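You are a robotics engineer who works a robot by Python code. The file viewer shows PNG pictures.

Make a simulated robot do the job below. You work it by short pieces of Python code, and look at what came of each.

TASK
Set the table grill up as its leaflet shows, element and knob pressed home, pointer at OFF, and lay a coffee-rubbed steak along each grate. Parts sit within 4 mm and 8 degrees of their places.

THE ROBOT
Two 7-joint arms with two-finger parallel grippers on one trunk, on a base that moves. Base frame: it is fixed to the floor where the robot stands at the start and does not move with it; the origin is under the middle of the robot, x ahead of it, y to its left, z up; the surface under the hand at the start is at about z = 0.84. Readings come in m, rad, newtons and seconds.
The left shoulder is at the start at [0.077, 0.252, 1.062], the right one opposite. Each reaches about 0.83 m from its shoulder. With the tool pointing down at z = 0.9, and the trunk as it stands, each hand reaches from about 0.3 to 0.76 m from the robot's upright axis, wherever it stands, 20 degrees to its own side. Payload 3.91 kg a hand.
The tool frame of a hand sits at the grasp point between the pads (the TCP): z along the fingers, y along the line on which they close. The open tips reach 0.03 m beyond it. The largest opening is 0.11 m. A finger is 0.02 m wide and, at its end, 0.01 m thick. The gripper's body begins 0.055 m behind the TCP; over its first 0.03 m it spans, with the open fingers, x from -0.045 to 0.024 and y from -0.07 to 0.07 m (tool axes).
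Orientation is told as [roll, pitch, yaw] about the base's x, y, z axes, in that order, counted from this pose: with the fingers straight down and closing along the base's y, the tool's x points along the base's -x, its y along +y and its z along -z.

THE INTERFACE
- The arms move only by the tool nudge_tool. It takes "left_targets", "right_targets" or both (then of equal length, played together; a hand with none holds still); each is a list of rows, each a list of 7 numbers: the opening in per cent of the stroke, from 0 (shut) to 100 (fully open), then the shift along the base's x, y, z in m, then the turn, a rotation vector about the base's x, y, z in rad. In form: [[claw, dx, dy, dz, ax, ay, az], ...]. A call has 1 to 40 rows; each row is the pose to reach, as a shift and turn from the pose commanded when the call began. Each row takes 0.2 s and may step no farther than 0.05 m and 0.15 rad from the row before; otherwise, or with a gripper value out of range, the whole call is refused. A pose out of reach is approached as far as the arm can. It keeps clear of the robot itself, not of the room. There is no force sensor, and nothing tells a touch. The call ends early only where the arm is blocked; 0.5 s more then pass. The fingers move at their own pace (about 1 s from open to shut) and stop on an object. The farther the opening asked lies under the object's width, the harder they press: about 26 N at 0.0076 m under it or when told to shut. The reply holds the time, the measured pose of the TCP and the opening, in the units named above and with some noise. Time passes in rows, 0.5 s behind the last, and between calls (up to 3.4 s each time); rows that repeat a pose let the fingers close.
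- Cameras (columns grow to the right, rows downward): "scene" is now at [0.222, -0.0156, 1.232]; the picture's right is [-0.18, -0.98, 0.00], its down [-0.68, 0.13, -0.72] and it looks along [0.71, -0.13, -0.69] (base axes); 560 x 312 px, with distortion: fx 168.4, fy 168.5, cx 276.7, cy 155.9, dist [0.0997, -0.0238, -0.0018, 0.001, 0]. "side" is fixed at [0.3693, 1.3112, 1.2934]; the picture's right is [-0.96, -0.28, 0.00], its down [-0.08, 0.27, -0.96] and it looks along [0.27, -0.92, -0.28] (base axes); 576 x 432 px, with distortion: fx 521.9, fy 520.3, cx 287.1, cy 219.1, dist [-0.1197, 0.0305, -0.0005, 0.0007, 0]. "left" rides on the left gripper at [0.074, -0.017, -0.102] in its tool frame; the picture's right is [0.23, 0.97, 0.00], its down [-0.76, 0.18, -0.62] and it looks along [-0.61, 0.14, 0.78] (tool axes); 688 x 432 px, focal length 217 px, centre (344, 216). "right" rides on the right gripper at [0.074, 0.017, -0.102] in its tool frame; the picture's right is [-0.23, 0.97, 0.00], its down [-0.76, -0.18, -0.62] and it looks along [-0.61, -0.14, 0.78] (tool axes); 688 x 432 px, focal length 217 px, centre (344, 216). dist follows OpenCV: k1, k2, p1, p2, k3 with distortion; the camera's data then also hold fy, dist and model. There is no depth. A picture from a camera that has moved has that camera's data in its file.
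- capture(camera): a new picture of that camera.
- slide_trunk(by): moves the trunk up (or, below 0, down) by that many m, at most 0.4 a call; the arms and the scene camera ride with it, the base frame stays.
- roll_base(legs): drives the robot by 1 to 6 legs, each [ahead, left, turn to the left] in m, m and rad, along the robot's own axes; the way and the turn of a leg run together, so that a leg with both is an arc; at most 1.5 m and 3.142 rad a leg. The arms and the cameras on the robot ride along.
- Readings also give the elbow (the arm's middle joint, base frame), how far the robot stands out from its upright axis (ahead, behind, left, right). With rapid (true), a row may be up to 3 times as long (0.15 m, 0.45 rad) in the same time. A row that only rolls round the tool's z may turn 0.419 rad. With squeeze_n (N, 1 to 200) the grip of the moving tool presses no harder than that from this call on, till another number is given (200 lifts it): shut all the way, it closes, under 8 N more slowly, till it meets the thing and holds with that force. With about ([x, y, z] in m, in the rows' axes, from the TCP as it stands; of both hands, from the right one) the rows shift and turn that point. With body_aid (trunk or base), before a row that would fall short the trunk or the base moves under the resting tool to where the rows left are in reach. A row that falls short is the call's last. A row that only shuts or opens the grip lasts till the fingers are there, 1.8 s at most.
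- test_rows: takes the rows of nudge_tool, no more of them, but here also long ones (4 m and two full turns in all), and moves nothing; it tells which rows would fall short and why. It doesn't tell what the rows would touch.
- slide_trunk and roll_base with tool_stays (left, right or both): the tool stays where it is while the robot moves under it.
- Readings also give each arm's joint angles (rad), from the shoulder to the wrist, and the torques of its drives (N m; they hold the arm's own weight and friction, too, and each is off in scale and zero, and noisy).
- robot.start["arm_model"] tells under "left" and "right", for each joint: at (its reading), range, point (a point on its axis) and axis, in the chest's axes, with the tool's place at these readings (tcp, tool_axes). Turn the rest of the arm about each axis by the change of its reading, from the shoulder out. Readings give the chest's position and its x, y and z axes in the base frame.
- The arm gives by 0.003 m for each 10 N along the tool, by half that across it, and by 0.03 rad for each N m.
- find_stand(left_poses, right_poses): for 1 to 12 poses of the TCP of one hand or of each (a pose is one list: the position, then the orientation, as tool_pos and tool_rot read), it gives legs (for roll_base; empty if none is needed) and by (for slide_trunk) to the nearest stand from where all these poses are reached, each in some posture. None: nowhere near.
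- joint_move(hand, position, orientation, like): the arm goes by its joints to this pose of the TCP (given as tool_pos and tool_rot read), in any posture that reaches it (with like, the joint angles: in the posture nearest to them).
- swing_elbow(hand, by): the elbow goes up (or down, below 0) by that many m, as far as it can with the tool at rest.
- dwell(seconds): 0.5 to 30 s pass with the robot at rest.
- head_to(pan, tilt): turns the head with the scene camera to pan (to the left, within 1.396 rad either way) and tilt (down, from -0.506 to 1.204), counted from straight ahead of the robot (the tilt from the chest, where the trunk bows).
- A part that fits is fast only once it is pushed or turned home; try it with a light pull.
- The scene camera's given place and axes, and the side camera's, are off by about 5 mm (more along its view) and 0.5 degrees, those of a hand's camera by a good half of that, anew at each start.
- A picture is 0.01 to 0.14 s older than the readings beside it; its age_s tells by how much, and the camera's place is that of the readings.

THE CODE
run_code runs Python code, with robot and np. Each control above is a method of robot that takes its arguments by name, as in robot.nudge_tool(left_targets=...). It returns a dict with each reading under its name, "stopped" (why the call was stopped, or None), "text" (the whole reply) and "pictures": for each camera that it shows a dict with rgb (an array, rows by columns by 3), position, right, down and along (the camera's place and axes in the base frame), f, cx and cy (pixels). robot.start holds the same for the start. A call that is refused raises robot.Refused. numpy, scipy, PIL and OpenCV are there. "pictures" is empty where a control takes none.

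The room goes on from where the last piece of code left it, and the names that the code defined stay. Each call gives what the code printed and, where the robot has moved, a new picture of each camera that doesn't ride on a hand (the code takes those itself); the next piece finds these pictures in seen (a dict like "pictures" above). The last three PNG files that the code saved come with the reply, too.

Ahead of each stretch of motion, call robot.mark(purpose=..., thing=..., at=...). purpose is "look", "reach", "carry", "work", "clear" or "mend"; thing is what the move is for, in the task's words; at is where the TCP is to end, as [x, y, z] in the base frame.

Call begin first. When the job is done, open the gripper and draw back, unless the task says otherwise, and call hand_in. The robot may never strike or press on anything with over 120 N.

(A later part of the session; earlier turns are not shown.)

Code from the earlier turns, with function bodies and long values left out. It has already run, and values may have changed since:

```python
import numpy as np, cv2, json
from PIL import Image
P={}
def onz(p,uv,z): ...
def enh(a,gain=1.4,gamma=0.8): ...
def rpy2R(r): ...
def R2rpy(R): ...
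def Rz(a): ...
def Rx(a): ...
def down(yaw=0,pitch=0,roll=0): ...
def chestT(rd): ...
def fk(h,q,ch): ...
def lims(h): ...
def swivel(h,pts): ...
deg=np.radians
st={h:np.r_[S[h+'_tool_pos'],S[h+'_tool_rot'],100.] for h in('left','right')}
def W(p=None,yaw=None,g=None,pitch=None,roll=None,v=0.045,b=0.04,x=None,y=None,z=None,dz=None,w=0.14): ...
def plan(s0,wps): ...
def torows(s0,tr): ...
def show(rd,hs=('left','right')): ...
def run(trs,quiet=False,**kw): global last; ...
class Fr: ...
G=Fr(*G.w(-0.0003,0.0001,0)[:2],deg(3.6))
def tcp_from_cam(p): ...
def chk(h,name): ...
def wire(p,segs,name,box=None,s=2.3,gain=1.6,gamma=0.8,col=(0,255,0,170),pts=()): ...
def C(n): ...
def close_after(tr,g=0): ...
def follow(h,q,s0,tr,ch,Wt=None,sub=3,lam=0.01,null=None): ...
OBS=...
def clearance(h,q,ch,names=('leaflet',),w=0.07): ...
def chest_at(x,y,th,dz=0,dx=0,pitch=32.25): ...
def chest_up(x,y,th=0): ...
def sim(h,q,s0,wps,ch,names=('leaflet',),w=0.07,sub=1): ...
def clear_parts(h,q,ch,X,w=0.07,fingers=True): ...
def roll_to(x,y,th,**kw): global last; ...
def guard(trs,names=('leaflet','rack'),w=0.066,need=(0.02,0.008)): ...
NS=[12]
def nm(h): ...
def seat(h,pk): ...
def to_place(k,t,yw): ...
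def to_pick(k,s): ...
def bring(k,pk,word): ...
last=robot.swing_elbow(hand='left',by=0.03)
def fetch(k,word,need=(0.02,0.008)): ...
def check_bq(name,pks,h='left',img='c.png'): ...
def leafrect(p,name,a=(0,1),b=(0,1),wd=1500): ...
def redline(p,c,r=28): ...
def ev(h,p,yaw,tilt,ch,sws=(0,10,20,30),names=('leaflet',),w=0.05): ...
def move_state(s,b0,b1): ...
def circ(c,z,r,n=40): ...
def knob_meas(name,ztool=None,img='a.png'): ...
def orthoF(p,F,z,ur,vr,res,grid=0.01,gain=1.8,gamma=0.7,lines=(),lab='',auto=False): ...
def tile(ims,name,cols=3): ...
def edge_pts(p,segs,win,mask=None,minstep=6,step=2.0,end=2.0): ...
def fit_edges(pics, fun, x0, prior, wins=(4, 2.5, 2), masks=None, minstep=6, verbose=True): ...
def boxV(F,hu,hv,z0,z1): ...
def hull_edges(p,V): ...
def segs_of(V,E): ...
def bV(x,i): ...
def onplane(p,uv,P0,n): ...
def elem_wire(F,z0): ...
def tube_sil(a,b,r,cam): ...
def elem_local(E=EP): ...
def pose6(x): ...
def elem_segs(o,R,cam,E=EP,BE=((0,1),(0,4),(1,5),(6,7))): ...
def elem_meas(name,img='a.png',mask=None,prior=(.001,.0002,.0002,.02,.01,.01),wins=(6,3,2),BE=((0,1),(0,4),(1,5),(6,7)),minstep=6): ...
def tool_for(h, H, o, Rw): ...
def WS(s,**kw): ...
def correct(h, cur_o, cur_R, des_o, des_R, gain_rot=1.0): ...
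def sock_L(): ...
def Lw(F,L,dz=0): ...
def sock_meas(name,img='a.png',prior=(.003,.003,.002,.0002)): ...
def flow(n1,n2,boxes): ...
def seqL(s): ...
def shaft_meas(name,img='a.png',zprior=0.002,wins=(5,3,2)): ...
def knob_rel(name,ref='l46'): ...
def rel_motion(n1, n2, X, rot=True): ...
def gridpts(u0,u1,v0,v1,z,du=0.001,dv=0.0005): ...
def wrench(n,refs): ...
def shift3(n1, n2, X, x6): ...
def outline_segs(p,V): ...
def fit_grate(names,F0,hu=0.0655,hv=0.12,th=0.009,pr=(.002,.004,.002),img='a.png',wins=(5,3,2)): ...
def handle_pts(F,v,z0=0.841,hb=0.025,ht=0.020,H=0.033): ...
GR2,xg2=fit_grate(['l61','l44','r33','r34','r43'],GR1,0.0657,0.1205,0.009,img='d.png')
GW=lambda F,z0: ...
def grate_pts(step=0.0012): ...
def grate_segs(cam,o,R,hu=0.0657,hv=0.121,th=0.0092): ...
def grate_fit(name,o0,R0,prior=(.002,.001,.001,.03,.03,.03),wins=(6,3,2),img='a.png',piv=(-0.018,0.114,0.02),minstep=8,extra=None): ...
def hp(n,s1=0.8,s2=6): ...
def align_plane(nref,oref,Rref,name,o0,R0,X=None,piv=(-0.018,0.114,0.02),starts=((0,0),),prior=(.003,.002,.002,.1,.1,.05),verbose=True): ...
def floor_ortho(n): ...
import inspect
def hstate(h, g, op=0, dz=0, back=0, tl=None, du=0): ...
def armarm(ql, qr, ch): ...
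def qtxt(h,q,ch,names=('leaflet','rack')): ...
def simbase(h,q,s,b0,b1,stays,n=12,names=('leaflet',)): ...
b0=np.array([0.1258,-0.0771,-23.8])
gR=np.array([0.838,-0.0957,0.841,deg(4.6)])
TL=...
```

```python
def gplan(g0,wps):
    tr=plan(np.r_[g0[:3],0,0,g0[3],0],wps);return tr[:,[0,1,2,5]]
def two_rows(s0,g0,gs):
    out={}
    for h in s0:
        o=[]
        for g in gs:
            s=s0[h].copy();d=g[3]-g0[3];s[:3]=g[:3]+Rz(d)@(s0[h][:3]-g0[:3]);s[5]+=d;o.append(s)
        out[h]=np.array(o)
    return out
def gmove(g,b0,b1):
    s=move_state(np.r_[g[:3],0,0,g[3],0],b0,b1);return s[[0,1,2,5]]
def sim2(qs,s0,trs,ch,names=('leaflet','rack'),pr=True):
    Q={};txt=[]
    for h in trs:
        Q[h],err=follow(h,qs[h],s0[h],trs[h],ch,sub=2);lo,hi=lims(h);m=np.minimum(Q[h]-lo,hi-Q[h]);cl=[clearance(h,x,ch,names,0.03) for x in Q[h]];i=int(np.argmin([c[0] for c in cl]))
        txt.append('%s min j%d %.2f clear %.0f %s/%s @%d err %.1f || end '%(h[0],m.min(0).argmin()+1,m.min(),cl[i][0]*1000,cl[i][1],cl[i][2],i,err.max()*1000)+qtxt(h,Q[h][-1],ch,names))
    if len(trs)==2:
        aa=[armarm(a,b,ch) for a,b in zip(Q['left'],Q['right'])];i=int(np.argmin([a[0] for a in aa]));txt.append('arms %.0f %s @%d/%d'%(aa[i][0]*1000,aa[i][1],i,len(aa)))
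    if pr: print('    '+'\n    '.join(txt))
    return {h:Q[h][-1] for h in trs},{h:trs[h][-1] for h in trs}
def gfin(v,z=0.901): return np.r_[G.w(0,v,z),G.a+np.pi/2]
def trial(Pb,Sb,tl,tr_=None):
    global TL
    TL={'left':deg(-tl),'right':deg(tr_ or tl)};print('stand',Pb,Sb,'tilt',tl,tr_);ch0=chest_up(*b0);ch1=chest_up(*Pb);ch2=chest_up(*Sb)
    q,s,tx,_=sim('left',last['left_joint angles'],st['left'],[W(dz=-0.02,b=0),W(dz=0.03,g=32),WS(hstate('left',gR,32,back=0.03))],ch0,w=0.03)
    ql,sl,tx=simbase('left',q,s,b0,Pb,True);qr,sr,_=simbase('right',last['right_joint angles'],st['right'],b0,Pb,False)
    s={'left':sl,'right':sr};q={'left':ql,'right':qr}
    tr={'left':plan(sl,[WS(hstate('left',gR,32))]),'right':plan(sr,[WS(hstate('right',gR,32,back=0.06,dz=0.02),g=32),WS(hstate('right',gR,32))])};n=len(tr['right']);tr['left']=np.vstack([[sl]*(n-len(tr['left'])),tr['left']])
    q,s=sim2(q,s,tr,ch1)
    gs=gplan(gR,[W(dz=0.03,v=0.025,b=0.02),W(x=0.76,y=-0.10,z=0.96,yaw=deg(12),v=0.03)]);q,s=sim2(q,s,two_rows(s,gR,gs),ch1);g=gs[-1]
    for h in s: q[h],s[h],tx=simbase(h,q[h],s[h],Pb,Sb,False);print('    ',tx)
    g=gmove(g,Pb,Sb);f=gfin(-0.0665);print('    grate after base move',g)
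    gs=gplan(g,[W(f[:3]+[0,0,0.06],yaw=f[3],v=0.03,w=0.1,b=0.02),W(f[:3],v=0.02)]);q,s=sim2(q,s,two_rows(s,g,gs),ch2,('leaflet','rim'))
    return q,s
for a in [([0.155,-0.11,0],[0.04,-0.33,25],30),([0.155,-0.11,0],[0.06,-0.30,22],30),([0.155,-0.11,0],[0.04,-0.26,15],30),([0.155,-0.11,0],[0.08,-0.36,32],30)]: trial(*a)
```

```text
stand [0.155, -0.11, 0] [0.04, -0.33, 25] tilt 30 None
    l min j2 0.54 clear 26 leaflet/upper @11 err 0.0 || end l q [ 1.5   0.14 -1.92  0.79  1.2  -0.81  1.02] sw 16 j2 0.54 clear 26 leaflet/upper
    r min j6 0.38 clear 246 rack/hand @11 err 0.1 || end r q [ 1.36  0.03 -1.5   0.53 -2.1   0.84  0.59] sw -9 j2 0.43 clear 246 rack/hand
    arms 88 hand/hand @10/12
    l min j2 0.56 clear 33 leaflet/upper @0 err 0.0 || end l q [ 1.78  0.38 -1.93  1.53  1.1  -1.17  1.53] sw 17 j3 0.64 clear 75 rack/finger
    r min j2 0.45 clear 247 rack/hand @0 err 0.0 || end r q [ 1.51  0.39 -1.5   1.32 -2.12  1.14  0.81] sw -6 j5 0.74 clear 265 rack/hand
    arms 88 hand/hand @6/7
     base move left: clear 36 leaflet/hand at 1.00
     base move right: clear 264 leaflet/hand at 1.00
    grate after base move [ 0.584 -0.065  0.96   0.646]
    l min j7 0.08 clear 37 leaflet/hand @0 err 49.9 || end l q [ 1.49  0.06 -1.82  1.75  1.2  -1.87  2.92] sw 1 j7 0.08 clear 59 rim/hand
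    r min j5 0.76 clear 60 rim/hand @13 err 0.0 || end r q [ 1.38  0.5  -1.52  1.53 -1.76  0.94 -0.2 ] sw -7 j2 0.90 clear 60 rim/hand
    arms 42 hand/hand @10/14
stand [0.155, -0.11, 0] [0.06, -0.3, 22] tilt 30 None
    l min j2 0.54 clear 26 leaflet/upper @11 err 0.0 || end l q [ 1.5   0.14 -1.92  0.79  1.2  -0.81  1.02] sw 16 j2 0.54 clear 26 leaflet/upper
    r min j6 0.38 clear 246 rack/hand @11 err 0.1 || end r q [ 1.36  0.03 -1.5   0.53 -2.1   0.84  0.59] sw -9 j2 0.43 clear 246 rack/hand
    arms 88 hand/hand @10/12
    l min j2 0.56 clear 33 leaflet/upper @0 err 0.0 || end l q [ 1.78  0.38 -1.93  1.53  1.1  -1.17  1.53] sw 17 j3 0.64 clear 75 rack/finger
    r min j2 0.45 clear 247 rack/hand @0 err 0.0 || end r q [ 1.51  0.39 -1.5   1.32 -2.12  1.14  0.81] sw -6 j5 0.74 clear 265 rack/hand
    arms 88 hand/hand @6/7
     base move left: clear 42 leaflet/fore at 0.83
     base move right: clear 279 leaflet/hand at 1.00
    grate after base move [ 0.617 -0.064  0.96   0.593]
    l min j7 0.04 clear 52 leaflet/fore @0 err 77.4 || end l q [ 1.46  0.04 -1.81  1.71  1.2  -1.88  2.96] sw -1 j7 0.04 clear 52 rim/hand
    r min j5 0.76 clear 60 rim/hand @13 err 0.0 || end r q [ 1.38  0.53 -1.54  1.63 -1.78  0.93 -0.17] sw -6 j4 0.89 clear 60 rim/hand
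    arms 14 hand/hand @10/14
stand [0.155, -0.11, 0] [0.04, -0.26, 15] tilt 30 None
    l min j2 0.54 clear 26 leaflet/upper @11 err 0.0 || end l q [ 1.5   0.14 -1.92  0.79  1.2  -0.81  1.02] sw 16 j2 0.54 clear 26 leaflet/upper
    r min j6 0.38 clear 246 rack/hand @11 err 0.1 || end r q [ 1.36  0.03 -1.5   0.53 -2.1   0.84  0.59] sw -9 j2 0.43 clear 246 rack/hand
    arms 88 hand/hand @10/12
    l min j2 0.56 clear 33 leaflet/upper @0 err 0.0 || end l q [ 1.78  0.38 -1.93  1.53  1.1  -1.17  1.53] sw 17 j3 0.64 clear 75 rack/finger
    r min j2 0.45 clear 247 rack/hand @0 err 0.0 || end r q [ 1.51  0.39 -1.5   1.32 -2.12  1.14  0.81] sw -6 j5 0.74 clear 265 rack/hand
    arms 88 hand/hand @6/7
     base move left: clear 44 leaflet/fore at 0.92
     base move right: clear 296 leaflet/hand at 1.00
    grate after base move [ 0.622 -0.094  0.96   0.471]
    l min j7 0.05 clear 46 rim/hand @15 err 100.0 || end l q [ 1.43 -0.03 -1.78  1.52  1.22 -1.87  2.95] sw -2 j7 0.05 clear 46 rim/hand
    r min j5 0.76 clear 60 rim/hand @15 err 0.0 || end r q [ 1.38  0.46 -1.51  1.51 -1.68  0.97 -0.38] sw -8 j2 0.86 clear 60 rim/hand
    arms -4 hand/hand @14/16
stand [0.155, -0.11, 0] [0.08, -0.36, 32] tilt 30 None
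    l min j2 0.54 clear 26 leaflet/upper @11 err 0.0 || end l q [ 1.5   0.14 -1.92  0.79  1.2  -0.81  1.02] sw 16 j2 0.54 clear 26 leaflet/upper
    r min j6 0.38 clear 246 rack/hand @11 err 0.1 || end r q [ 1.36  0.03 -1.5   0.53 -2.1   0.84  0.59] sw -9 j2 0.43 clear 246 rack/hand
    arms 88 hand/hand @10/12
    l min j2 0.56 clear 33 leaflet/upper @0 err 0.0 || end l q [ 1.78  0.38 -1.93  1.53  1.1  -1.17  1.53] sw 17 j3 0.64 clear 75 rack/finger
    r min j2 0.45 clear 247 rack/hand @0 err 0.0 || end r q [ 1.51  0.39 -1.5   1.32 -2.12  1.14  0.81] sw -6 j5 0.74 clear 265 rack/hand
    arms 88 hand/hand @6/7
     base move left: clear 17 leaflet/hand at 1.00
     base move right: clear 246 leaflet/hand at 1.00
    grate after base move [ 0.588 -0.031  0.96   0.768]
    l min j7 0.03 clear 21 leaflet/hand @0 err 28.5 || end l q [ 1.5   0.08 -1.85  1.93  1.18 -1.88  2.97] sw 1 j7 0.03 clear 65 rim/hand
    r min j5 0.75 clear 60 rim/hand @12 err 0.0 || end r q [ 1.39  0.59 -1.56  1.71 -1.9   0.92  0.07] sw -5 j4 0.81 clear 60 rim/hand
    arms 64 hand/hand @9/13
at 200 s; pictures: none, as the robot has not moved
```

```python
def hstate(h,g,op=0,dz=0,back=0,tl=None,du=0):
    tl=TL[h] if tl is None else tl;F=Fr(g[0],g[1],g[3]);bar=F.w(du,0.1142 if h=='left' else -0.1142,g[2]+0.033);yaw=g[3]-np.pi
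    return np.r_[bar-down(yaw,tl)[:,2]*(0.018+back)+[0,0,dz],0,tl,yaw,op]
def trial(Pb,Sb,tl,tr_=None,mid=(0.76,-0.10,12),pr=True):
    global TL
    TL={'left':deg(tl),'right':deg(tr_ or tl)};print('stand',Pb,Sb,'tilt',tl,tr_);ch0=chest_up(*b0);ch1=chest_up(*Pb);ch2=chest_up(*Sb)
    q,s,tx,_=sim('left',last['left_joint angles'],st['left'],[W(dz=-0.02,b=0),W(dz=0.05,g=32),WS(hstate('left',gR,32,back=0.06),w=0.14)],ch0,w=0.03)
    if pr: print('    ',tx)
    ql,sl,tx=simbase('left',q,s,b0,Pb,True);qr,sr,_=simbase('right',last['right_joint angles'],st['right'],b0,Pb,False)
    s={'left':sl,'right':sr};q={'left':ql,'right':qr}
    tr={'left':plan(sl,[WS(hstate('left',gR,32))]),'right':plan(sr,[WS(hstate('right',gR,32,back=0.06,dz=0.02),g=32),WS(hstate('right',gR,32))])};n=len(tr['right']);tr['left']=np.vstack([[sl]*(n-len(tr['left'])),tr['left']])
    q,s=sim2(q,s,tr,ch1,pr=pr)
    gs=gplan(gR,[W(dz=0.03,v=0.025,b=0.02),W(x=mid[0],y=mid[1],z=0.96,yaw=deg(mid[2]),v=0.03)]);q,s=sim2(q,s,two_rows(s,gR,gs),ch1,pr=pr);g=gs[-1]
    for h in s: q[h],s[h],tx=simbase(h,q[h],s[h],Pb,Sb,False);print('    ',tx)
    g=gmove(g,Pb,Sb);f=gfin(-0.0665);print('    grate after base move',g)
    gs=gplan(g,[W(f[:3]+[0,0,0.06],yaw=f[3],v=0.03,w=0.1,b=0.02),W(f[:3],v=0.02)]);q,s=sim2(q,s,two_rows(s,g,gs),ch2,('leaflet','rim'))
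    return q,s
trial([0.155,-0.11,0],[0.04,-0.33,25],28)
for a in [([0.155,-0.11,0],[0.06,-0.30,22],28),([0.155,-0.11,0],[0.02,-0.30,18],28),([0.155,-0.11,0],[0.0,-0.22,8],28),([0.155,-0.11,0],[0.02,-0.38,28],28)]: trial(*a,pr=False)
```

```text
stand [0.155, -0.11, 0] [0.04, -0.33, 25] tilt 28 None
     clear 48 leaflet/upper at [0.81 0.02 0.89] | end clear 88 sw 22 | j3 margin 0.50 | err 0.0
    l min j2 0.52 clear 29 leaflet/upper @11 err 0.0 || end l q [ 1.51  0.12 -1.95  0.74  1.3  -0.82 -2.18] sw 18 j2 0.52 clear 29 leaflet/upper
    r min j6 0.38 clear 247 rack/hand @11 err 0.1 || end r q [ 1.37 -0.02 -1.48  0.43 -2.05  0.86  0.51] sw -10 j2 0.38 clear 247 rack/hand
    arms 88 hand/hand @10/12
    l min j2 0.53 clear 36 leaflet/upper @0 err 0.0 || end l q [ 1.82  0.36 -1.98  1.5   1.18 -1.13 -1.63] sw 20 j3 0.59 clear 74 rack/finger
    r min j2 0.42 clear 248 rack/hand @0 err 0.0 || end r q [ 1.52  0.37 -1.49  1.28 -2.08  1.16  0.78] sw -6 j2 0.77 clear 265 rack/hand
    arms 88 hand/hand @0/7
     base move left: clear 36 leaflet/hand at 1.00
     base move right: clear 264 leaflet/hand at 1.00
    grate after base move [ 0.584 -0.065  0.96   0.646]
    l min j6 0.23 clear 36 leaflet/hand @0 err 0.0 || end l q [ 1.65  0.02 -1.95  1.9   1.37 -1.73 -0.02] sw 11 j6 0.28 clear 63 rim/hand
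    r min j2 0.79 clear 63 rim/hand @13 err 0.0 || end r q [ 1.39  0.48 -1.51  1.51 -1.76  0.98 -0.19] sw -7 j2 0.89 clear 63 rim/hand
    arms 88 hand/hand @12/14
stand [0.155, -0.11, 0] [0.06, -0.3, 22] tilt 28 None
     base move left: clear 48 leaflet/fore at 0.92
     base move right: clear 279 leaflet/hand at 1.00
    grate after base move [ 0.617 -0.064  0.96   0.593]
    l min j6 0.20 clear 52 leaflet/hand @1 err 0.0 || end l q [ 1.63 -0.02 -1.94  1.94  1.4  -1.75  0.12] sw 9 j6 0.26 clear 63 rim/hand
    r min j5 0.79 clear 63 rim/hand @13 err 0.0 || end r q [ 1.39  0.51 -1.53  1.61 -1.79  0.98 -0.16] sw -6 j4 0.90 clear 63 rim/hand
    arms 88 hand/hand @12/14
stand [0.155, -0.11, 0] [0.02, -0.3, 18] tilt 28 None
     base move left: clear 54 leaflet/fore at 0.75
     base move right: clear 295 leaflet/hand at 1.00
    grate after base move [ 0.592 -0.104  0.96   0.524]
    l min j6 0.22 clear 63 rim/hand @14 err 0.0 || end l q [ 1.64  0.03 -1.93  1.86  1.41 -1.73  0.05] sw 10 j6 0.28 clear 63 rim/hand
    r min j2 0.78 clear 63 rim/hand @14 err 0.0 || end r q [ 1.38  0.38 -1.48  1.37 -1.68  1.01 -0.39] sw -9 j2 0.78 clear 63 rim/hand
    arms 88 hand/hand @13/15
stand [0.155, -0.11, 0] [0.0, -0.22, 8] tilt 28 None
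     base move left: clear 53 leaflet/fore at 0.83
     base move right: clear 304 leaflet/hand at 1.00
    grate after base move [ 0.598 -0.126  0.96   0.349]
    l min j6 0.19 clear 59 leaflet/fore @0 err 0.0 || end l q [ 1.61 -0.05 -1.9   1.72  1.5  -1.75  0.16] sw 9 j6 0.26 clear 63 rim/hand
    r min j2 0.72 clear 63 rim/hand @16 err 0.0 || end r q [ 1.38  0.32 -1.45  1.25 -1.59  1.08 -0.66] sw -11 j2 0.72 clear 63 rim/hand
    arms 79 wrist/fore @16/17
stand [0.155, -0.11, 0] [0.02, -0.38, 28] tilt 28 None
     base move left: clear 42 leaflet/hand at 1.00
     base move right: clear 263 leaflet/hand at 1.00
    grate after base move [ 0.549 -0.087  0.96   0.698]
    l min j6 0.27 clear 48 leaflet/hand @0 err 0.0 || end l q [ 1.67  0.09 -1.96  1.85  1.32 -1.68 -0.19] sw 13 j6 0.32 clear 63 rim/hand
    r min j2 0.79 clear 63 rim/hand @12 err 0.0 || end r q [ 1.39  0.39 -1.48  1.33 -1.74  0.99 -0.25] sw -8 j2 0.80 clear 63 rim/hand
    arms 88 hand/hand @11/13
at 200 s; pictures: none, as the robot has not moved
```

```python
TL={'left':deg(28),'right':deg(30)}
sL=hstate('left',gR,32,back=0.065);print(sL)
t1=plan(st['left'],[W(z=0.8825,v=0.012)]);t1=close_after(t1,32)
t2=plan(t1[-1],[W(z=0.935,v=0.03,b=0.012),WS(sL,w=0.145)])
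tr=np.vstack([t1,t2]);print(len(t1),len(t2));print(np.round(np.c_[tr[:,:3],np.degrees(tr[:,3:6]),tr[:,6]],3)[:12])
guard({'left':tr},w=0.035)
robot.mark(purpose='mend',thing='grate',at=[float(v) for v in sL[:3]])
run({'left':tr})
p=chk('left',nm('left'));print(NS)
Image.fromarray(enh(p['rgb'],1.8,0.8)).resize((1376,864),Image.BICUBIC).save('a.png')
```

```text
[ 0.79   0.015  0.947  0.     0.489 -3.061 32.   ]
4 25
[[  0.811   0.017   0.897   0.      0.      4.098   0.   ]
 [  0.811   0.017   0.887   0.      0.      4.098   0.   ]
 [  0.811   0.017   0.882   0.      0.      4.098   0.   ]
 [  0.811   0.017   0.882   0.      0.      4.098  32.   ]
 [  0.811   0.017   0.899   0.      0.      4.098  32.   ]
 [  0.811   0.017   0.926   0.      0.203   2.794  32.   ]
 [  0.81    0.017   0.93    0.      1.42   -5.004  32.   ]
 [  0.809   0.017   0.932   0.      2.636 -12.803  32.   ]
 [  0.808   0.017   0.934   0.      3.853 -20.601  32.   ]
 [  0.807   0.017   0.935   0.      5.069 -28.399  32.   ]
 [  0.806   0.017   0.936   0.      6.286 -36.197  32.   ]
 [  0.805   0.016   0.937   0.      7.502 -43.995  32.   ]]
  plan left 29 rows, end sw 22 j3 0.50 err 0  | leaflet 48 upper at [0.81 0.02 0.88] | rack 66 hand at [0.79 0.02 0.95]
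left pos [0.7896, 0.0151, 0.9472] rot [  -0.3   28.  -175.5] w 0.0351 err mm [-0.4  0.1 -0.1] 
   q [ 1.74   0.768 -2.061  1.504  1.079 -1.    -1.655] elbow [0.5562, 0.2423, 1.2484] sw 22 tq [18.92, 0.91, 8.33, 0.41, -0.4, -0.19, 0.1]
t 206.9 stopped None base [0.1258, -0.0771, -0.415] chest [0.1168, -0.0731, 1.2601] [0.9086, -0.3943, -0.1376]
{"left joints allow a turn about the tool's z of": [1.396, -6.109]}
l64 tcp by camera [0.788, 0.0152, 0.948] [  -0.27   27.91 -175.38] minus cmd mm [-2.   0.2  0.7]
[64]
at 207 s; pictures: scene, side, a.png
```

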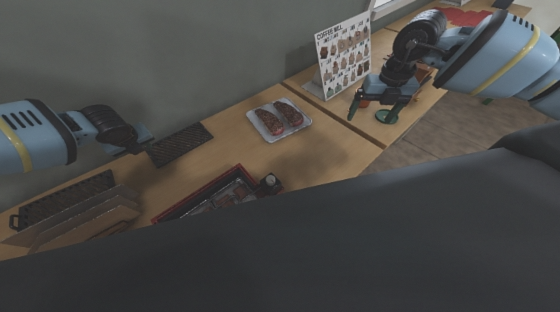

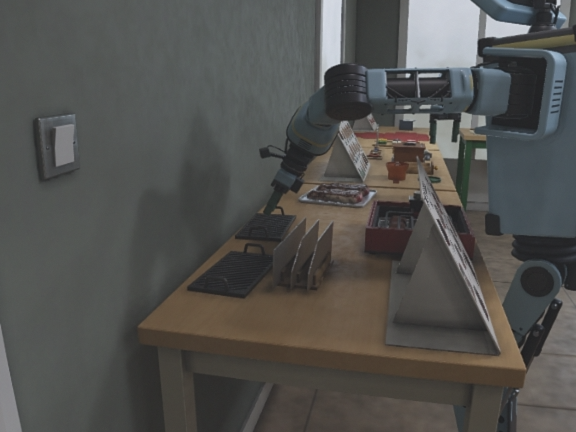

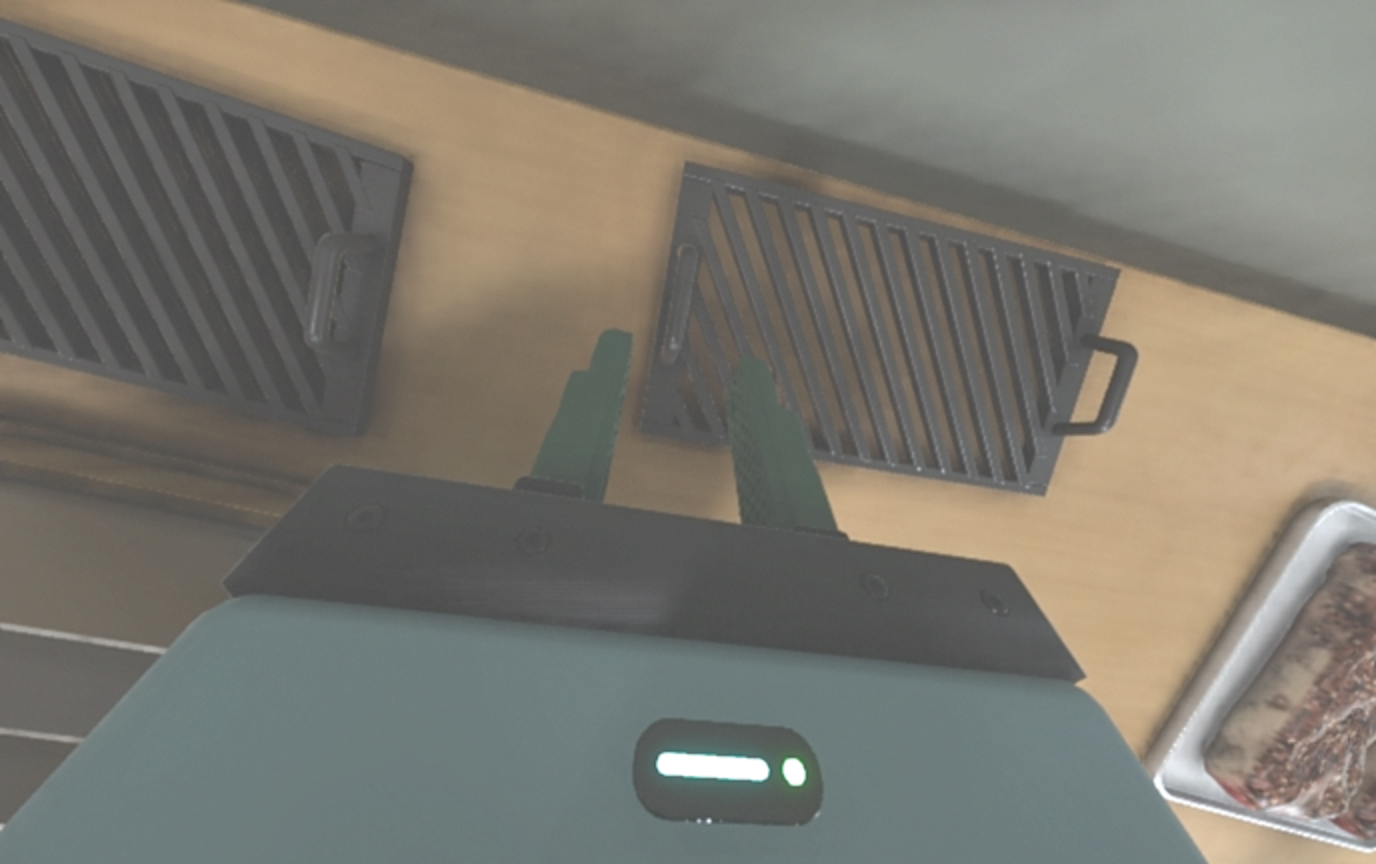

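```python
GR3,x=fit_grate(['l64'],Fr(0.839,-0.0957,deg(5.2)),hu=0.0657,hv=0.121,th=0.0092,pr=(.001,.002,.001),wins=(6,3,2))
p=C('l64');wire(p,[handle_pts(GR3,0.1142),handle_pts(GR3,-0.1142)]+list(grate_segs(p['position'],np.array([GR3.x,GR3.y,0.841]),Rz(GR3.a))),'a.png',(280,50,620,280),4.2,col=(0,255,0,110))
print(GR3.w([0.0657,0.0657],[0.121,-0.121],0.841))
for uv in [(150,6),(340,65),(560,132),(680,167)]: print(onz(p,uv,0.841))
```

```text
edges [119] res [0.06]
  centre 0.8418 -0.0941 yaw 5.85 size [132.3 244.4   9.4]
[[0.0, 0.0, 0.0]]
[[ 0.895  0.033  0.841]
 [ 0.92  -0.208  0.841]]
[0.901 0.207 0.841]
[0.911 0.04  0.841]
[ 0.927 -0.218  0.841]
[ 0.94  -0.4    0.841]
at 207 s; pictures: a.png
```

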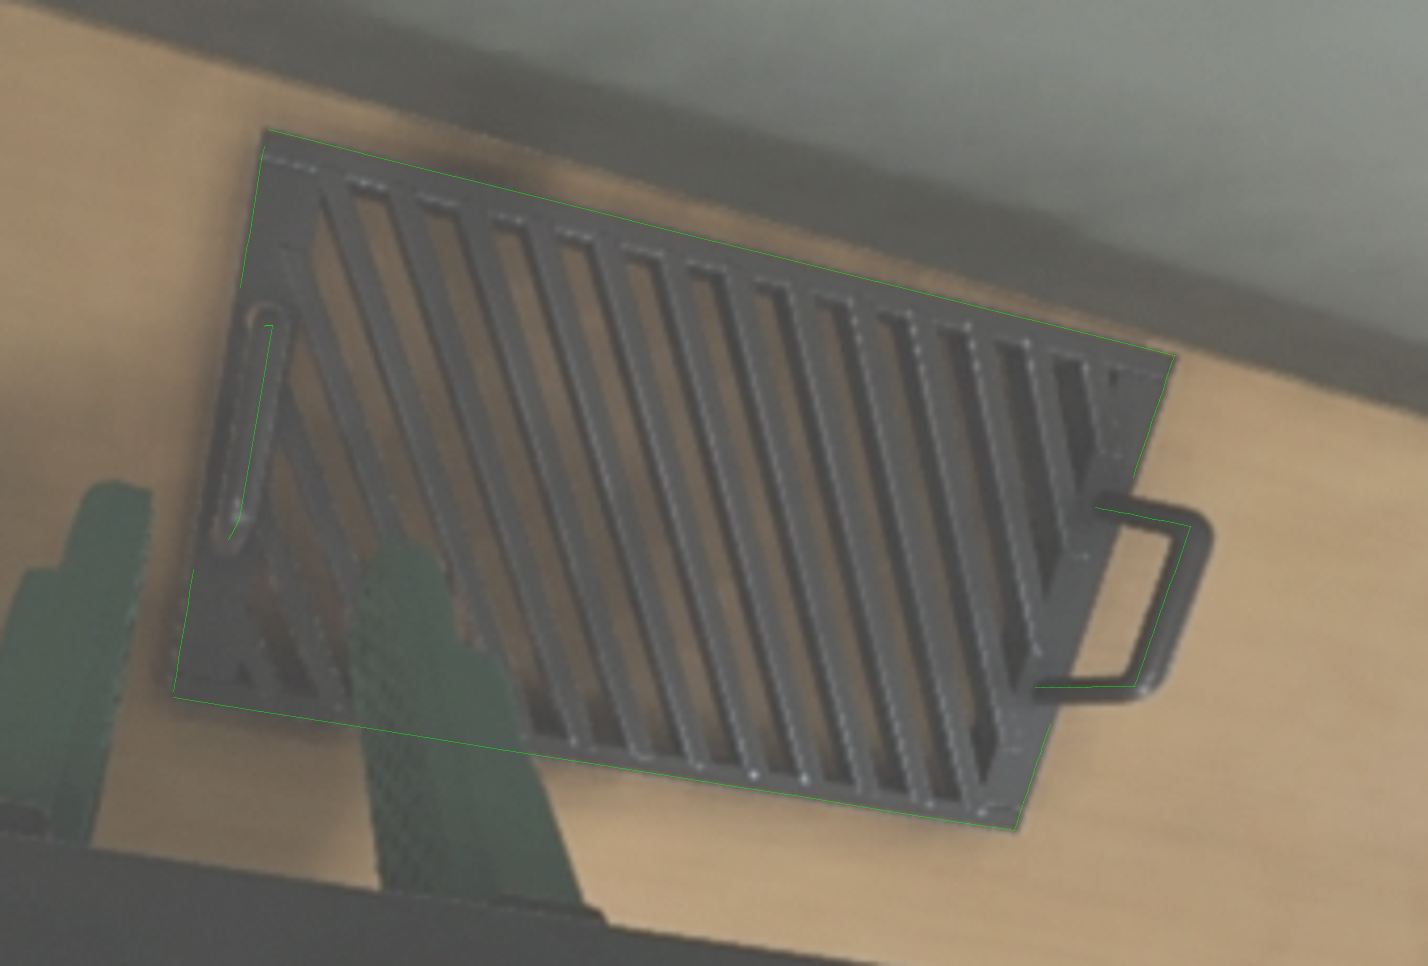

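```python
gR=np.array([0.8417,-0.0935,0.841,deg(5.85)])
def trial(Pb,Sb,tl,tr_=None,mid=(0.76,-0.10,12),pr=True):
    global TL
    TL={'left':deg(tl),'right':deg(tr_ or tl)};print('stand',Pb,Sb,'tilt',tl,tr_);ch1=chest_up(*Pb);ch2=chest_up(*Sb)
    ql,sl,tx=simbase('left',last['left_joint angles'],st['left'],b0,Pb,True);print('    ',tx);qr,sr,_=simbase('right',last['right_joint angles'],st['right'],b0,Pb,False)
    s={'left':sl,'right':sr};q={'left':ql,'right':qr}
    tr={'left':plan(sl,[WS(hstate('left',gR,32))]),'right':plan(sr,[WS(hstate('right',gR,32,back=0.06,dz=0.02),g=32),WS(hstate('right',gR,32))])};n=len(tr['right']);tr['left']=np.vstack([[sl]*(n-len(tr['left'])),tr['left']])
    q,s=sim2(q,s,tr,ch1,pr=pr)
    gs=gplan(gR,[W(dz=0.03,v=0.025,b=0.02),W(x=mid[0],y=mid[1],z=0.96,yaw=deg(mid[2]),v=0.03)]);q,s=sim2(q,s,two_rows(s,gR,gs),ch1,pr=False);g=gs[-1]
    for h in s: q[h],s[h],tx=simbase(h,q[h],s[h],Pb,Sb,False)
    g=gmove(g,Pb,Sb);f=gfin(-0.0665)
    gs=gplan(g,[W(f[:3]+[0,0,0.06],yaw=f[3],v=0.03,w=0.1,b=0.02),W(f[:3],v=0.02)]);q,s=sim2(q,s,two_rows(s,g,gs),ch2,('leaflet','rim'))
    return q,s
for a in [([0.15,-0.115,2],[0.04,-0.30,20],28,33),([0.155,-0.115,1],[0.04,-0.30,20],28,32)]: trial(*a)
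```

```text
stand [0.15, -0.115, 2] [0.04, -0.3, 20] tilt 28 33
     base move left: clear 64 leaflet/upper at 1.00
    l min j2 0.42 clear 16 leaflet/upper @11 err 0.0 || end l q [ 1.47  0.02 -1.91  0.57  1.35 -0.82 -2.31] sw 16 j2 0.42 clear 16 leaflet/upper
    r min j6 0.38 clear 245 rack/hand @11 err 0.1 || end r q [ 1.35  0.08 -1.51  0.59 -2.16  0.8   0.65] sw -8 j2 0.48 clear 245 rack/hand
    arms 88 hand/hand @11/12
    l min j6 0.21 clear 63 rim/hand @14 err 0.0 || end l q [ 1.63  0.   -1.94  1.9   1.41 -1.74  0.08] sw 10 j6 0.27 clear 63 rim/hand
    r min j5 0.69 clear 56 rim/hand @14 err 0.0 || end r q [ 1.38  0.49 -1.53  1.52 -1.7   0.89 -0.31] sw -6 j2 0.89 clear 56 rim/hand
    arms 88 hand/hand @13/15
stand [0.155, -0.115, 1] [0.04, -0.3, 20] tilt 28 32
     base move left: clear 68 leaflet/upper at 1.00
    l min j2 0.49 clear 25 leaflet/upper @11 err 0.0 || end l q [ 1.5   0.09 -1.94  0.69  1.31 -0.82 -2.21] sw 17 j2 0.49 clear 25 leaflet/upper
    r min j6 0.38 clear 246 rack/hand @11 err 0.1 || end r q [ 1.35  0.05 -1.5   0.56 -2.13  0.81  0.62] sw -8 j2 0.45 clear 246 rack/hand
    arms 88 hand/hand @11/12
    l min j6 0.20 clear 63 rim/hand @14 err 0.0 || end l q [ 1.63  0.01 -1.93  1.9   1.4  -1.74  0.08] sw 9 j6 0.26 clear 63 rim/hand
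    r min j5 0.71 clear 58 rim/hand @14 err 0.0 || end r q [ 1.38  0.48 -1.52  1.52 -1.7   0.91 -0.3 ] sw -7 j2 0.88 clear 58 rim/hand
    arms 88 hand/hand @13/15
at 207 s; pictures: none, as the robot has not moved
```

```python
TL={'left':deg(28),'right':deg(32)}
robot.mark(purpose='reach',thing='grate',at=[float(v) for v in hstate('right',gR)[:3]])
roll_to(0.154,-0.115,1,tool_stays='left');show(last)
p=chk('left',nm('left'));p2=chk('right',nm('right'))
Image.fromarray(enh(p['rgb'],1.5,0.8)).save('a.png');Image.fromarray(enh(p2['rgb'],1.3,0.9)).resize((1376,864),Image.BICUBIC).save('b.png')
```

```text
leg [ 0.035 -0.032] 0.4324532925199433 -> [0.1586, -0.1136, 0.03] 1.7188733853924696 stopped None t 211.3 out [0.671, 0.28, 0.385, 0.624]
left fk [0.7915, 0.017, 0.948] read [0.7906, 0.0173, 0.9485] [  -0.229   27.96  -175.039]
right fk [0.5853, -0.5005, 1.0802] read [0.5842, -0.5003, 1.0798] [  -0.172    0.229 -199.113]
left pos [0.7906, 0.0173, 0.9485] rot [  -0.2   28.  -175. ] w 0.0351 err mm [-0.5  0.2  0.2] 
   q [ 1.653  0.244 -1.953  1.107  1.223 -0.935 -1.995] elbow [0.4831, 0.1993, 1.2242] sw 18 tq [23.4, 1.16, 7.6, 0.23, -0.4, -0.1, 0.08]
right pos [0.5842, -0.5003, 1.0798] rot [ -0.2   0.2 160.9] w 0.099 err mm [-0.5  0.1 -0.2] 
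   q [ 1.58   1.213 -1.368  1.852 -1.595  1.655  0.993] elbow [0.3231, -0.6643, 1.2431] sw -5 tq [14.18, 2.45, 6.6, 1.52, 0.1, 0.33, -0.03]
t 211.3 stopped None base [0.1586, -0.1136, 0.03] chest [0.1461, -0.1162, 1.2598] [0.9896, 0.0269, -0.1415]
l65 tcp by camera [0.7898, 0.0177, 0.9469] [  -0.38   27.84 -175.1 ] minus cmd mm [-1.2  0.6 -1.4]
r66 tcp by camera [0.5863, -0.5003, 1.0805] [ -0.16   0.13 160.9 ] minus cmd mm [1.6 0.2 0.5]
at 211 s; pictures: scene, side, a.png, b.png
```

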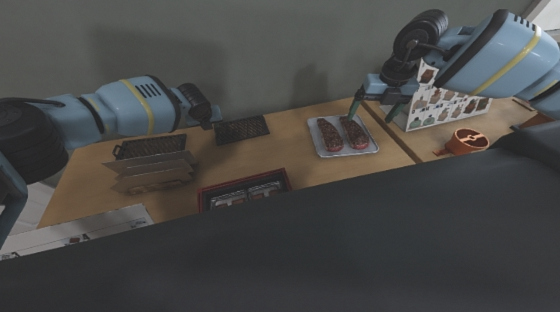

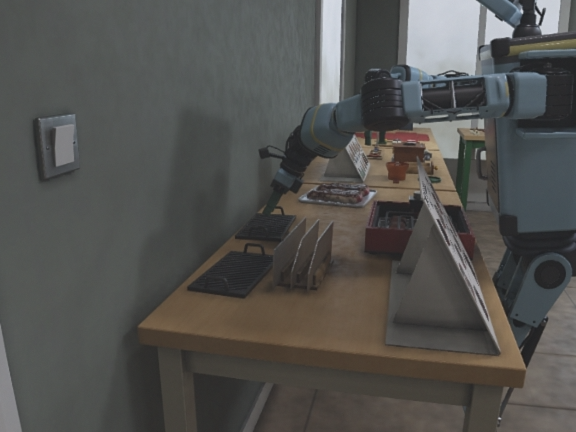

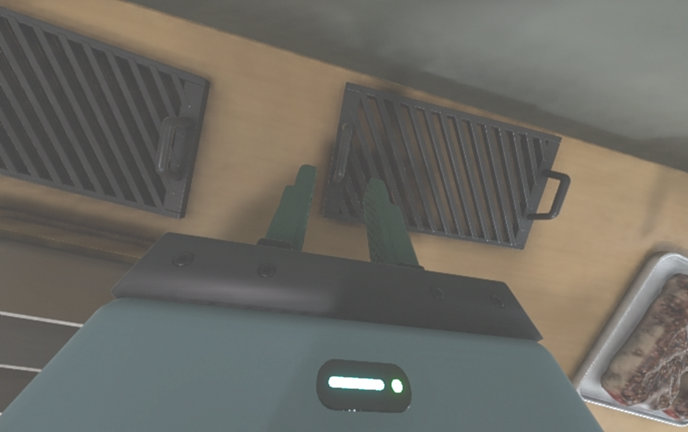

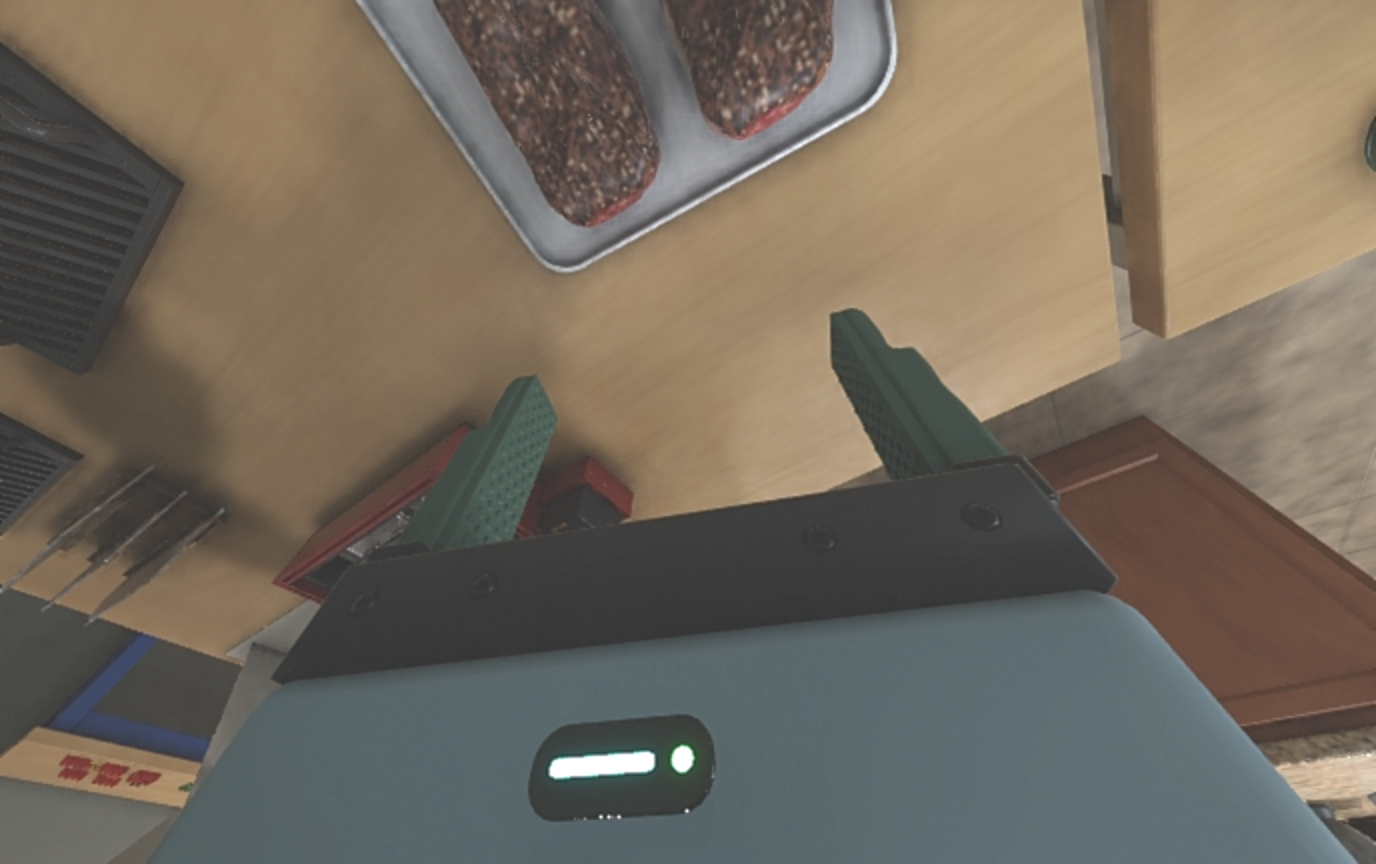

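```python
sR=hstate('right',gR,32,back=0.05);print(sR)
tr=plan(st['right'],[WS(hstate('right',gR,32,back=0.10),g=32,b=0.05),WS(sR,v=0.03)])
guard({'right':tr},w=0.035)
run({'right':tr})
p2=chk('right',nm('right'));p=chk('left',nm('left'));print(NS)
for n in ('r67','l68'):
    F,x=fit_grate([n],GR3,hu=0.0657,hv=0.121,th=0.0092,pr=(.001,.002,.001),wins=(6,3,2))
    wire(C(n),[handle_pts(F,0.1142),handle_pts(F,-0.1142)]+list(grate_segs(C(n)['position'],np.array([F.x,F.y,0.841]),Rz(F.a))),n[0]+'.png',(0,0,688,300),2.2,col=(0,255,0,110))
```

```text
[ 0.817 -0.211  0.932  0.     0.559 -3.039 32.   ]
  plan right 11 rows, end sw -6 j6 0.38 err 0  | leaflet 369 fore at [ 0.81 -0.21  0.94] | rack 246 hand at [ 0.82 -0.21  0.93]
right pos [0.8178, -0.2098, 0.9306] rot [   0.2   32.  -174.1] w 0.0359 err mm [ 0.3  1.  -1.1] 
   q [ 1.391  0.258 -1.513  1.011 -2.241  0.984  0.853] elbow [0.4829, -0.4135, 1.1558] sw -7 tq [22.35, 1.07, 4.15, 2.84, -0.34, -0.14, 0.03]
t 214.0 stopped None base [0.1586, -0.1136, 0.03] chest [0.1444, -0.1159, 1.2588] [0.9899, 0.0269, -0.1389]
{"right joints allow a turn about the tool's z of": [2.443, -4.014]}
r67 tcp by camera [0.8194, -0.2101, 0.9319] [   0.13   31.96 -174.11] minus cmd mm [1.9 0.7 0.2]
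l68 tcp by camera [0.7898, 0.0179, 0.9474] [  -0.39   27.88 -175.1 ] minus cmd mm [-1.2  0.7 -0.9]
[68]
  edges [109] res [0.08]
  centre 0.8450 -0.0926 yaw 5.58 size [131.5 241.9   9.2]
[[0.0, 0.0, 0.0]]
  edges [118] res [0.08]
  centre 0.8431 -0.0934 yaw 5.74 size [131.4 242.3   9.2]
[[0.0, 0.0, 0.0]]
at 214 s; pictures: scene, side, r.png, a.png, l.png
```

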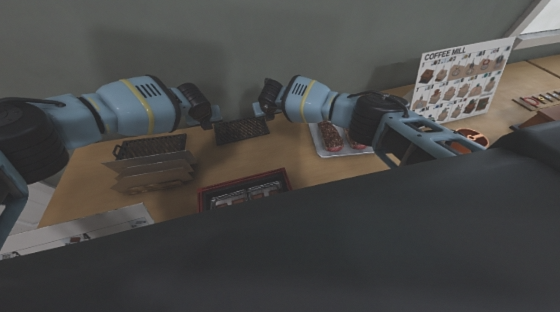

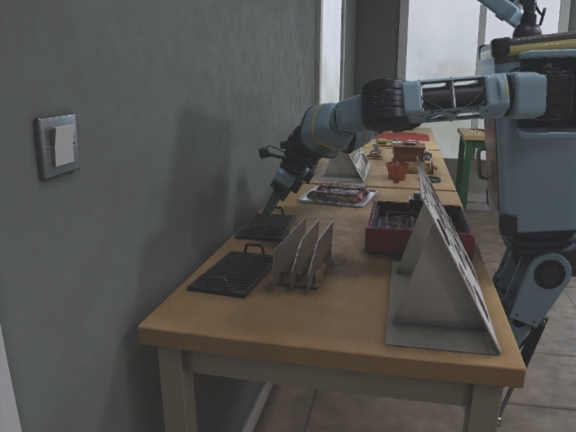

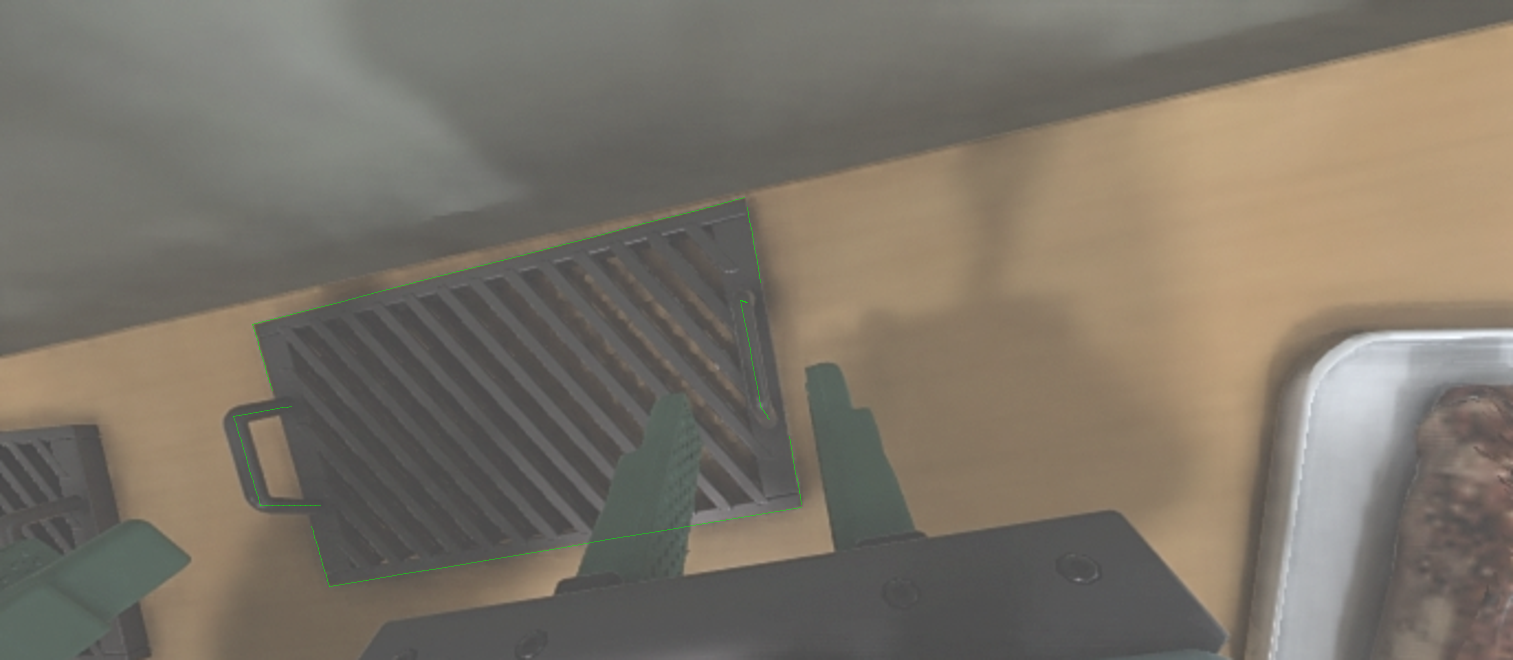

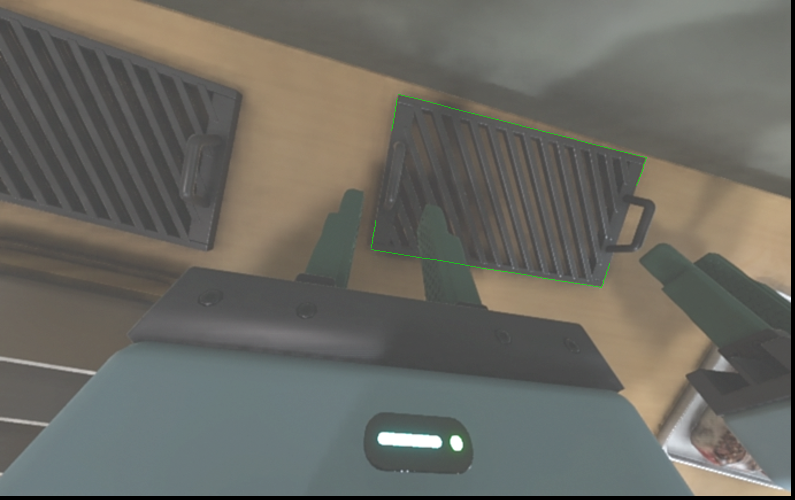

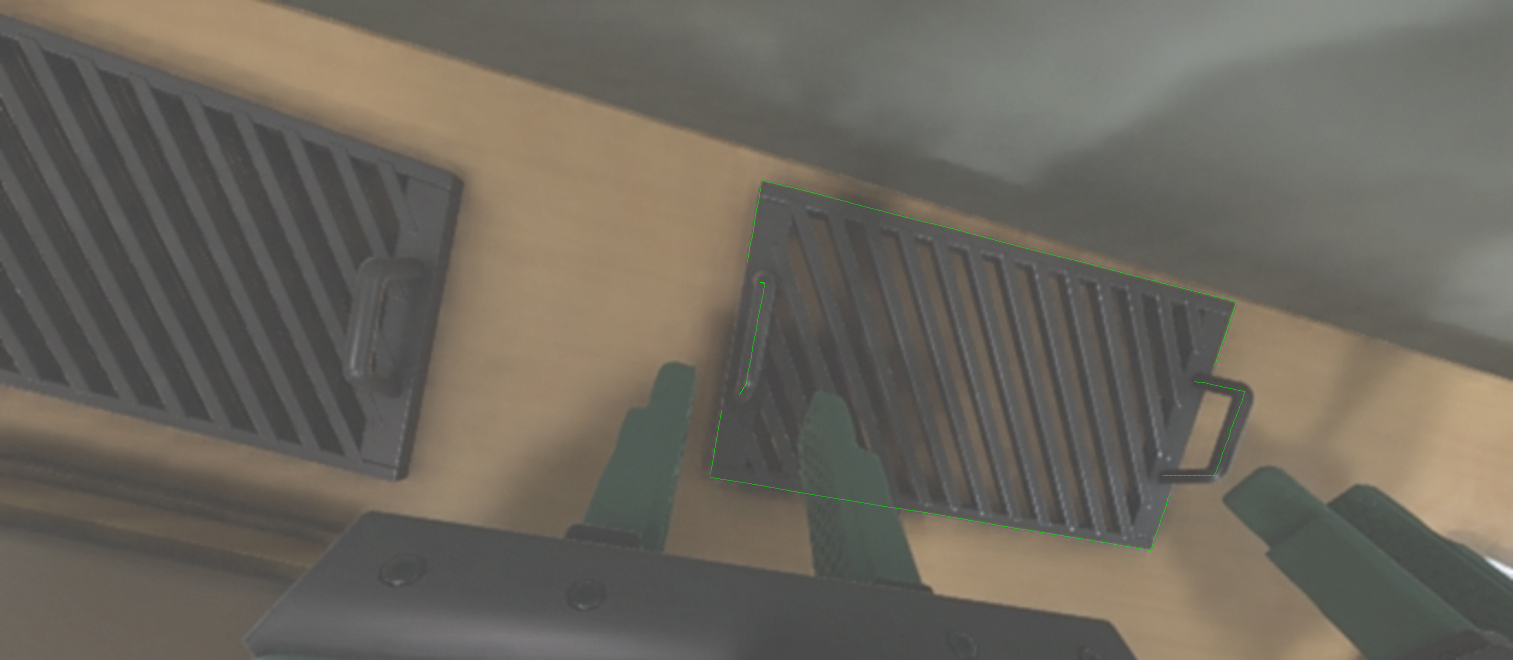

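```python
gv={'left':np.array([0.8431,-0.0934,0.841,deg(5.74)]),'right':np.array([0.8450,-0.0926,0.841,deg(5.58)])};pn={'left':'l68','right':'r67'}
def grasp_rows(gv,pn,yaw):
    trs={}
    for h in gv:
        t,R=tcp_from_cam(P[pn[h]]);s=hstate(h,gv[h],32);s[:3]-=t-st[h][:3];rp=np.array(R2rpy(R));rp[2]+=2*np.pi*np.round((st[h][5]-rp[2])/(2*np.pi));s[5]=yaw-np.pi;s[3:6]-=rp-st[h][3:6]
        trs[h]=plan(st[h],[WS(s,v=0.022)]);print(h,s.round(4).tolist())
    n=max(map(len,trs.values()));trs={h:np.array([[np.interp(u,np.linspace(0,1,len(t)+1),np.r_[st[h][k],t[:,k]]) for k in range(7)] for u in np.linspace(0,1,n+1)[1:]]) for h,t in trs.items()}
    print('span',np.linalg.norm((trs['left'][-1][:3]-trs['right'][-1][:3])[:2]));return {h:close_after(t) for h,t in trs.items()}
trs=grasp_rows(gv,pn,deg(5.66));guard(trs,w=0.035,need=(0.015,0.008))
robot.mark(purpose='reach',thing='grate',at=[float(v) for v in trs['right'][-1][:3]])
run(trs)
pl=chk('left',nm('left'));pr=chk('right',nm('right'));print(NS)
tile([Image.fromarray(enh(pl['rgb'],1.7,0.8)),Image.fromarray(enh(pr['rgb'],1.7,0.8))],'a.png',2)
```

```text
left [0.8245, 0.0187, 0.8908, 0.0029, 0.49, -3.0418, 32.0]
right [0.8447, -0.2079, 0.889, -0.0022, 0.5591, -3.0435, 32.0]
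span 0.227409348790935
  plan left 6 rows, end sw 16 j2 0.48 err 0  | leaflet 23 upper at [0.82 0.02 0.89] | rack 71 hand at [0.8  0.02 0.94]
  plan right 6 rows, end sw -9 j2 0.49 err 0  | leaflet 367 fore at [ 0.84 -0.21  0.89] | rack 246 hand at [ 0.84 -0.21  0.89]
left pos [0.824, 0.0193, 0.89] rot [   0.1   27.9 -174.4] w 0.0078 err mm [-0.5  0.6 -0.8] 
   q [ 1.484  0.079 -1.904  0.681  1.288 -0.829 -2.229] elbow [0.4822, 0.1448, 1.1747] sw 15 tq [23.69, 0.32, 4.91, 0.56, -0.22, 0.06, 0.09]
right pos [0.8446, -0.2073, 0.8883] rot [  -0.2   32.  -174.3] w 0.0076 err mm [-0.1  0.6 -0.7] 
   q [ 1.34   0.091 -1.492  0.637 -2.175  0.827  0.667] elbow [0.4821, -0.3579, 1.1387] sw -9 tq [24.62, 0.09, 3.32, 3.08, -0.15, -0.26, 0.01]
t 216.1 stopped None base [0.1586, -0.1136, 0.03] chest [0.1446, -0.1159, 1.2587] [0.9899, 0.0269, -0.1392]
{"left joints allow a turn about the tool's z of": [0.698, -5.411], "right joints allow a turn about the tool's z of": [2.443, -3.665]}
l69 tcp by camera [0.8233, 0.0193, 0.8908] [   0.03   27.85 -174.37] minus cmd mm [-1.2  0.6 -0. ]
r70 tcp by camera [0.8457, -0.2072, 0.8886] [  -0.16   31.95 -174.31] minus cmd mm [ 1.   0.7 -0.5]
[70]
at 216 s; pictures: scene, side, a.png
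```

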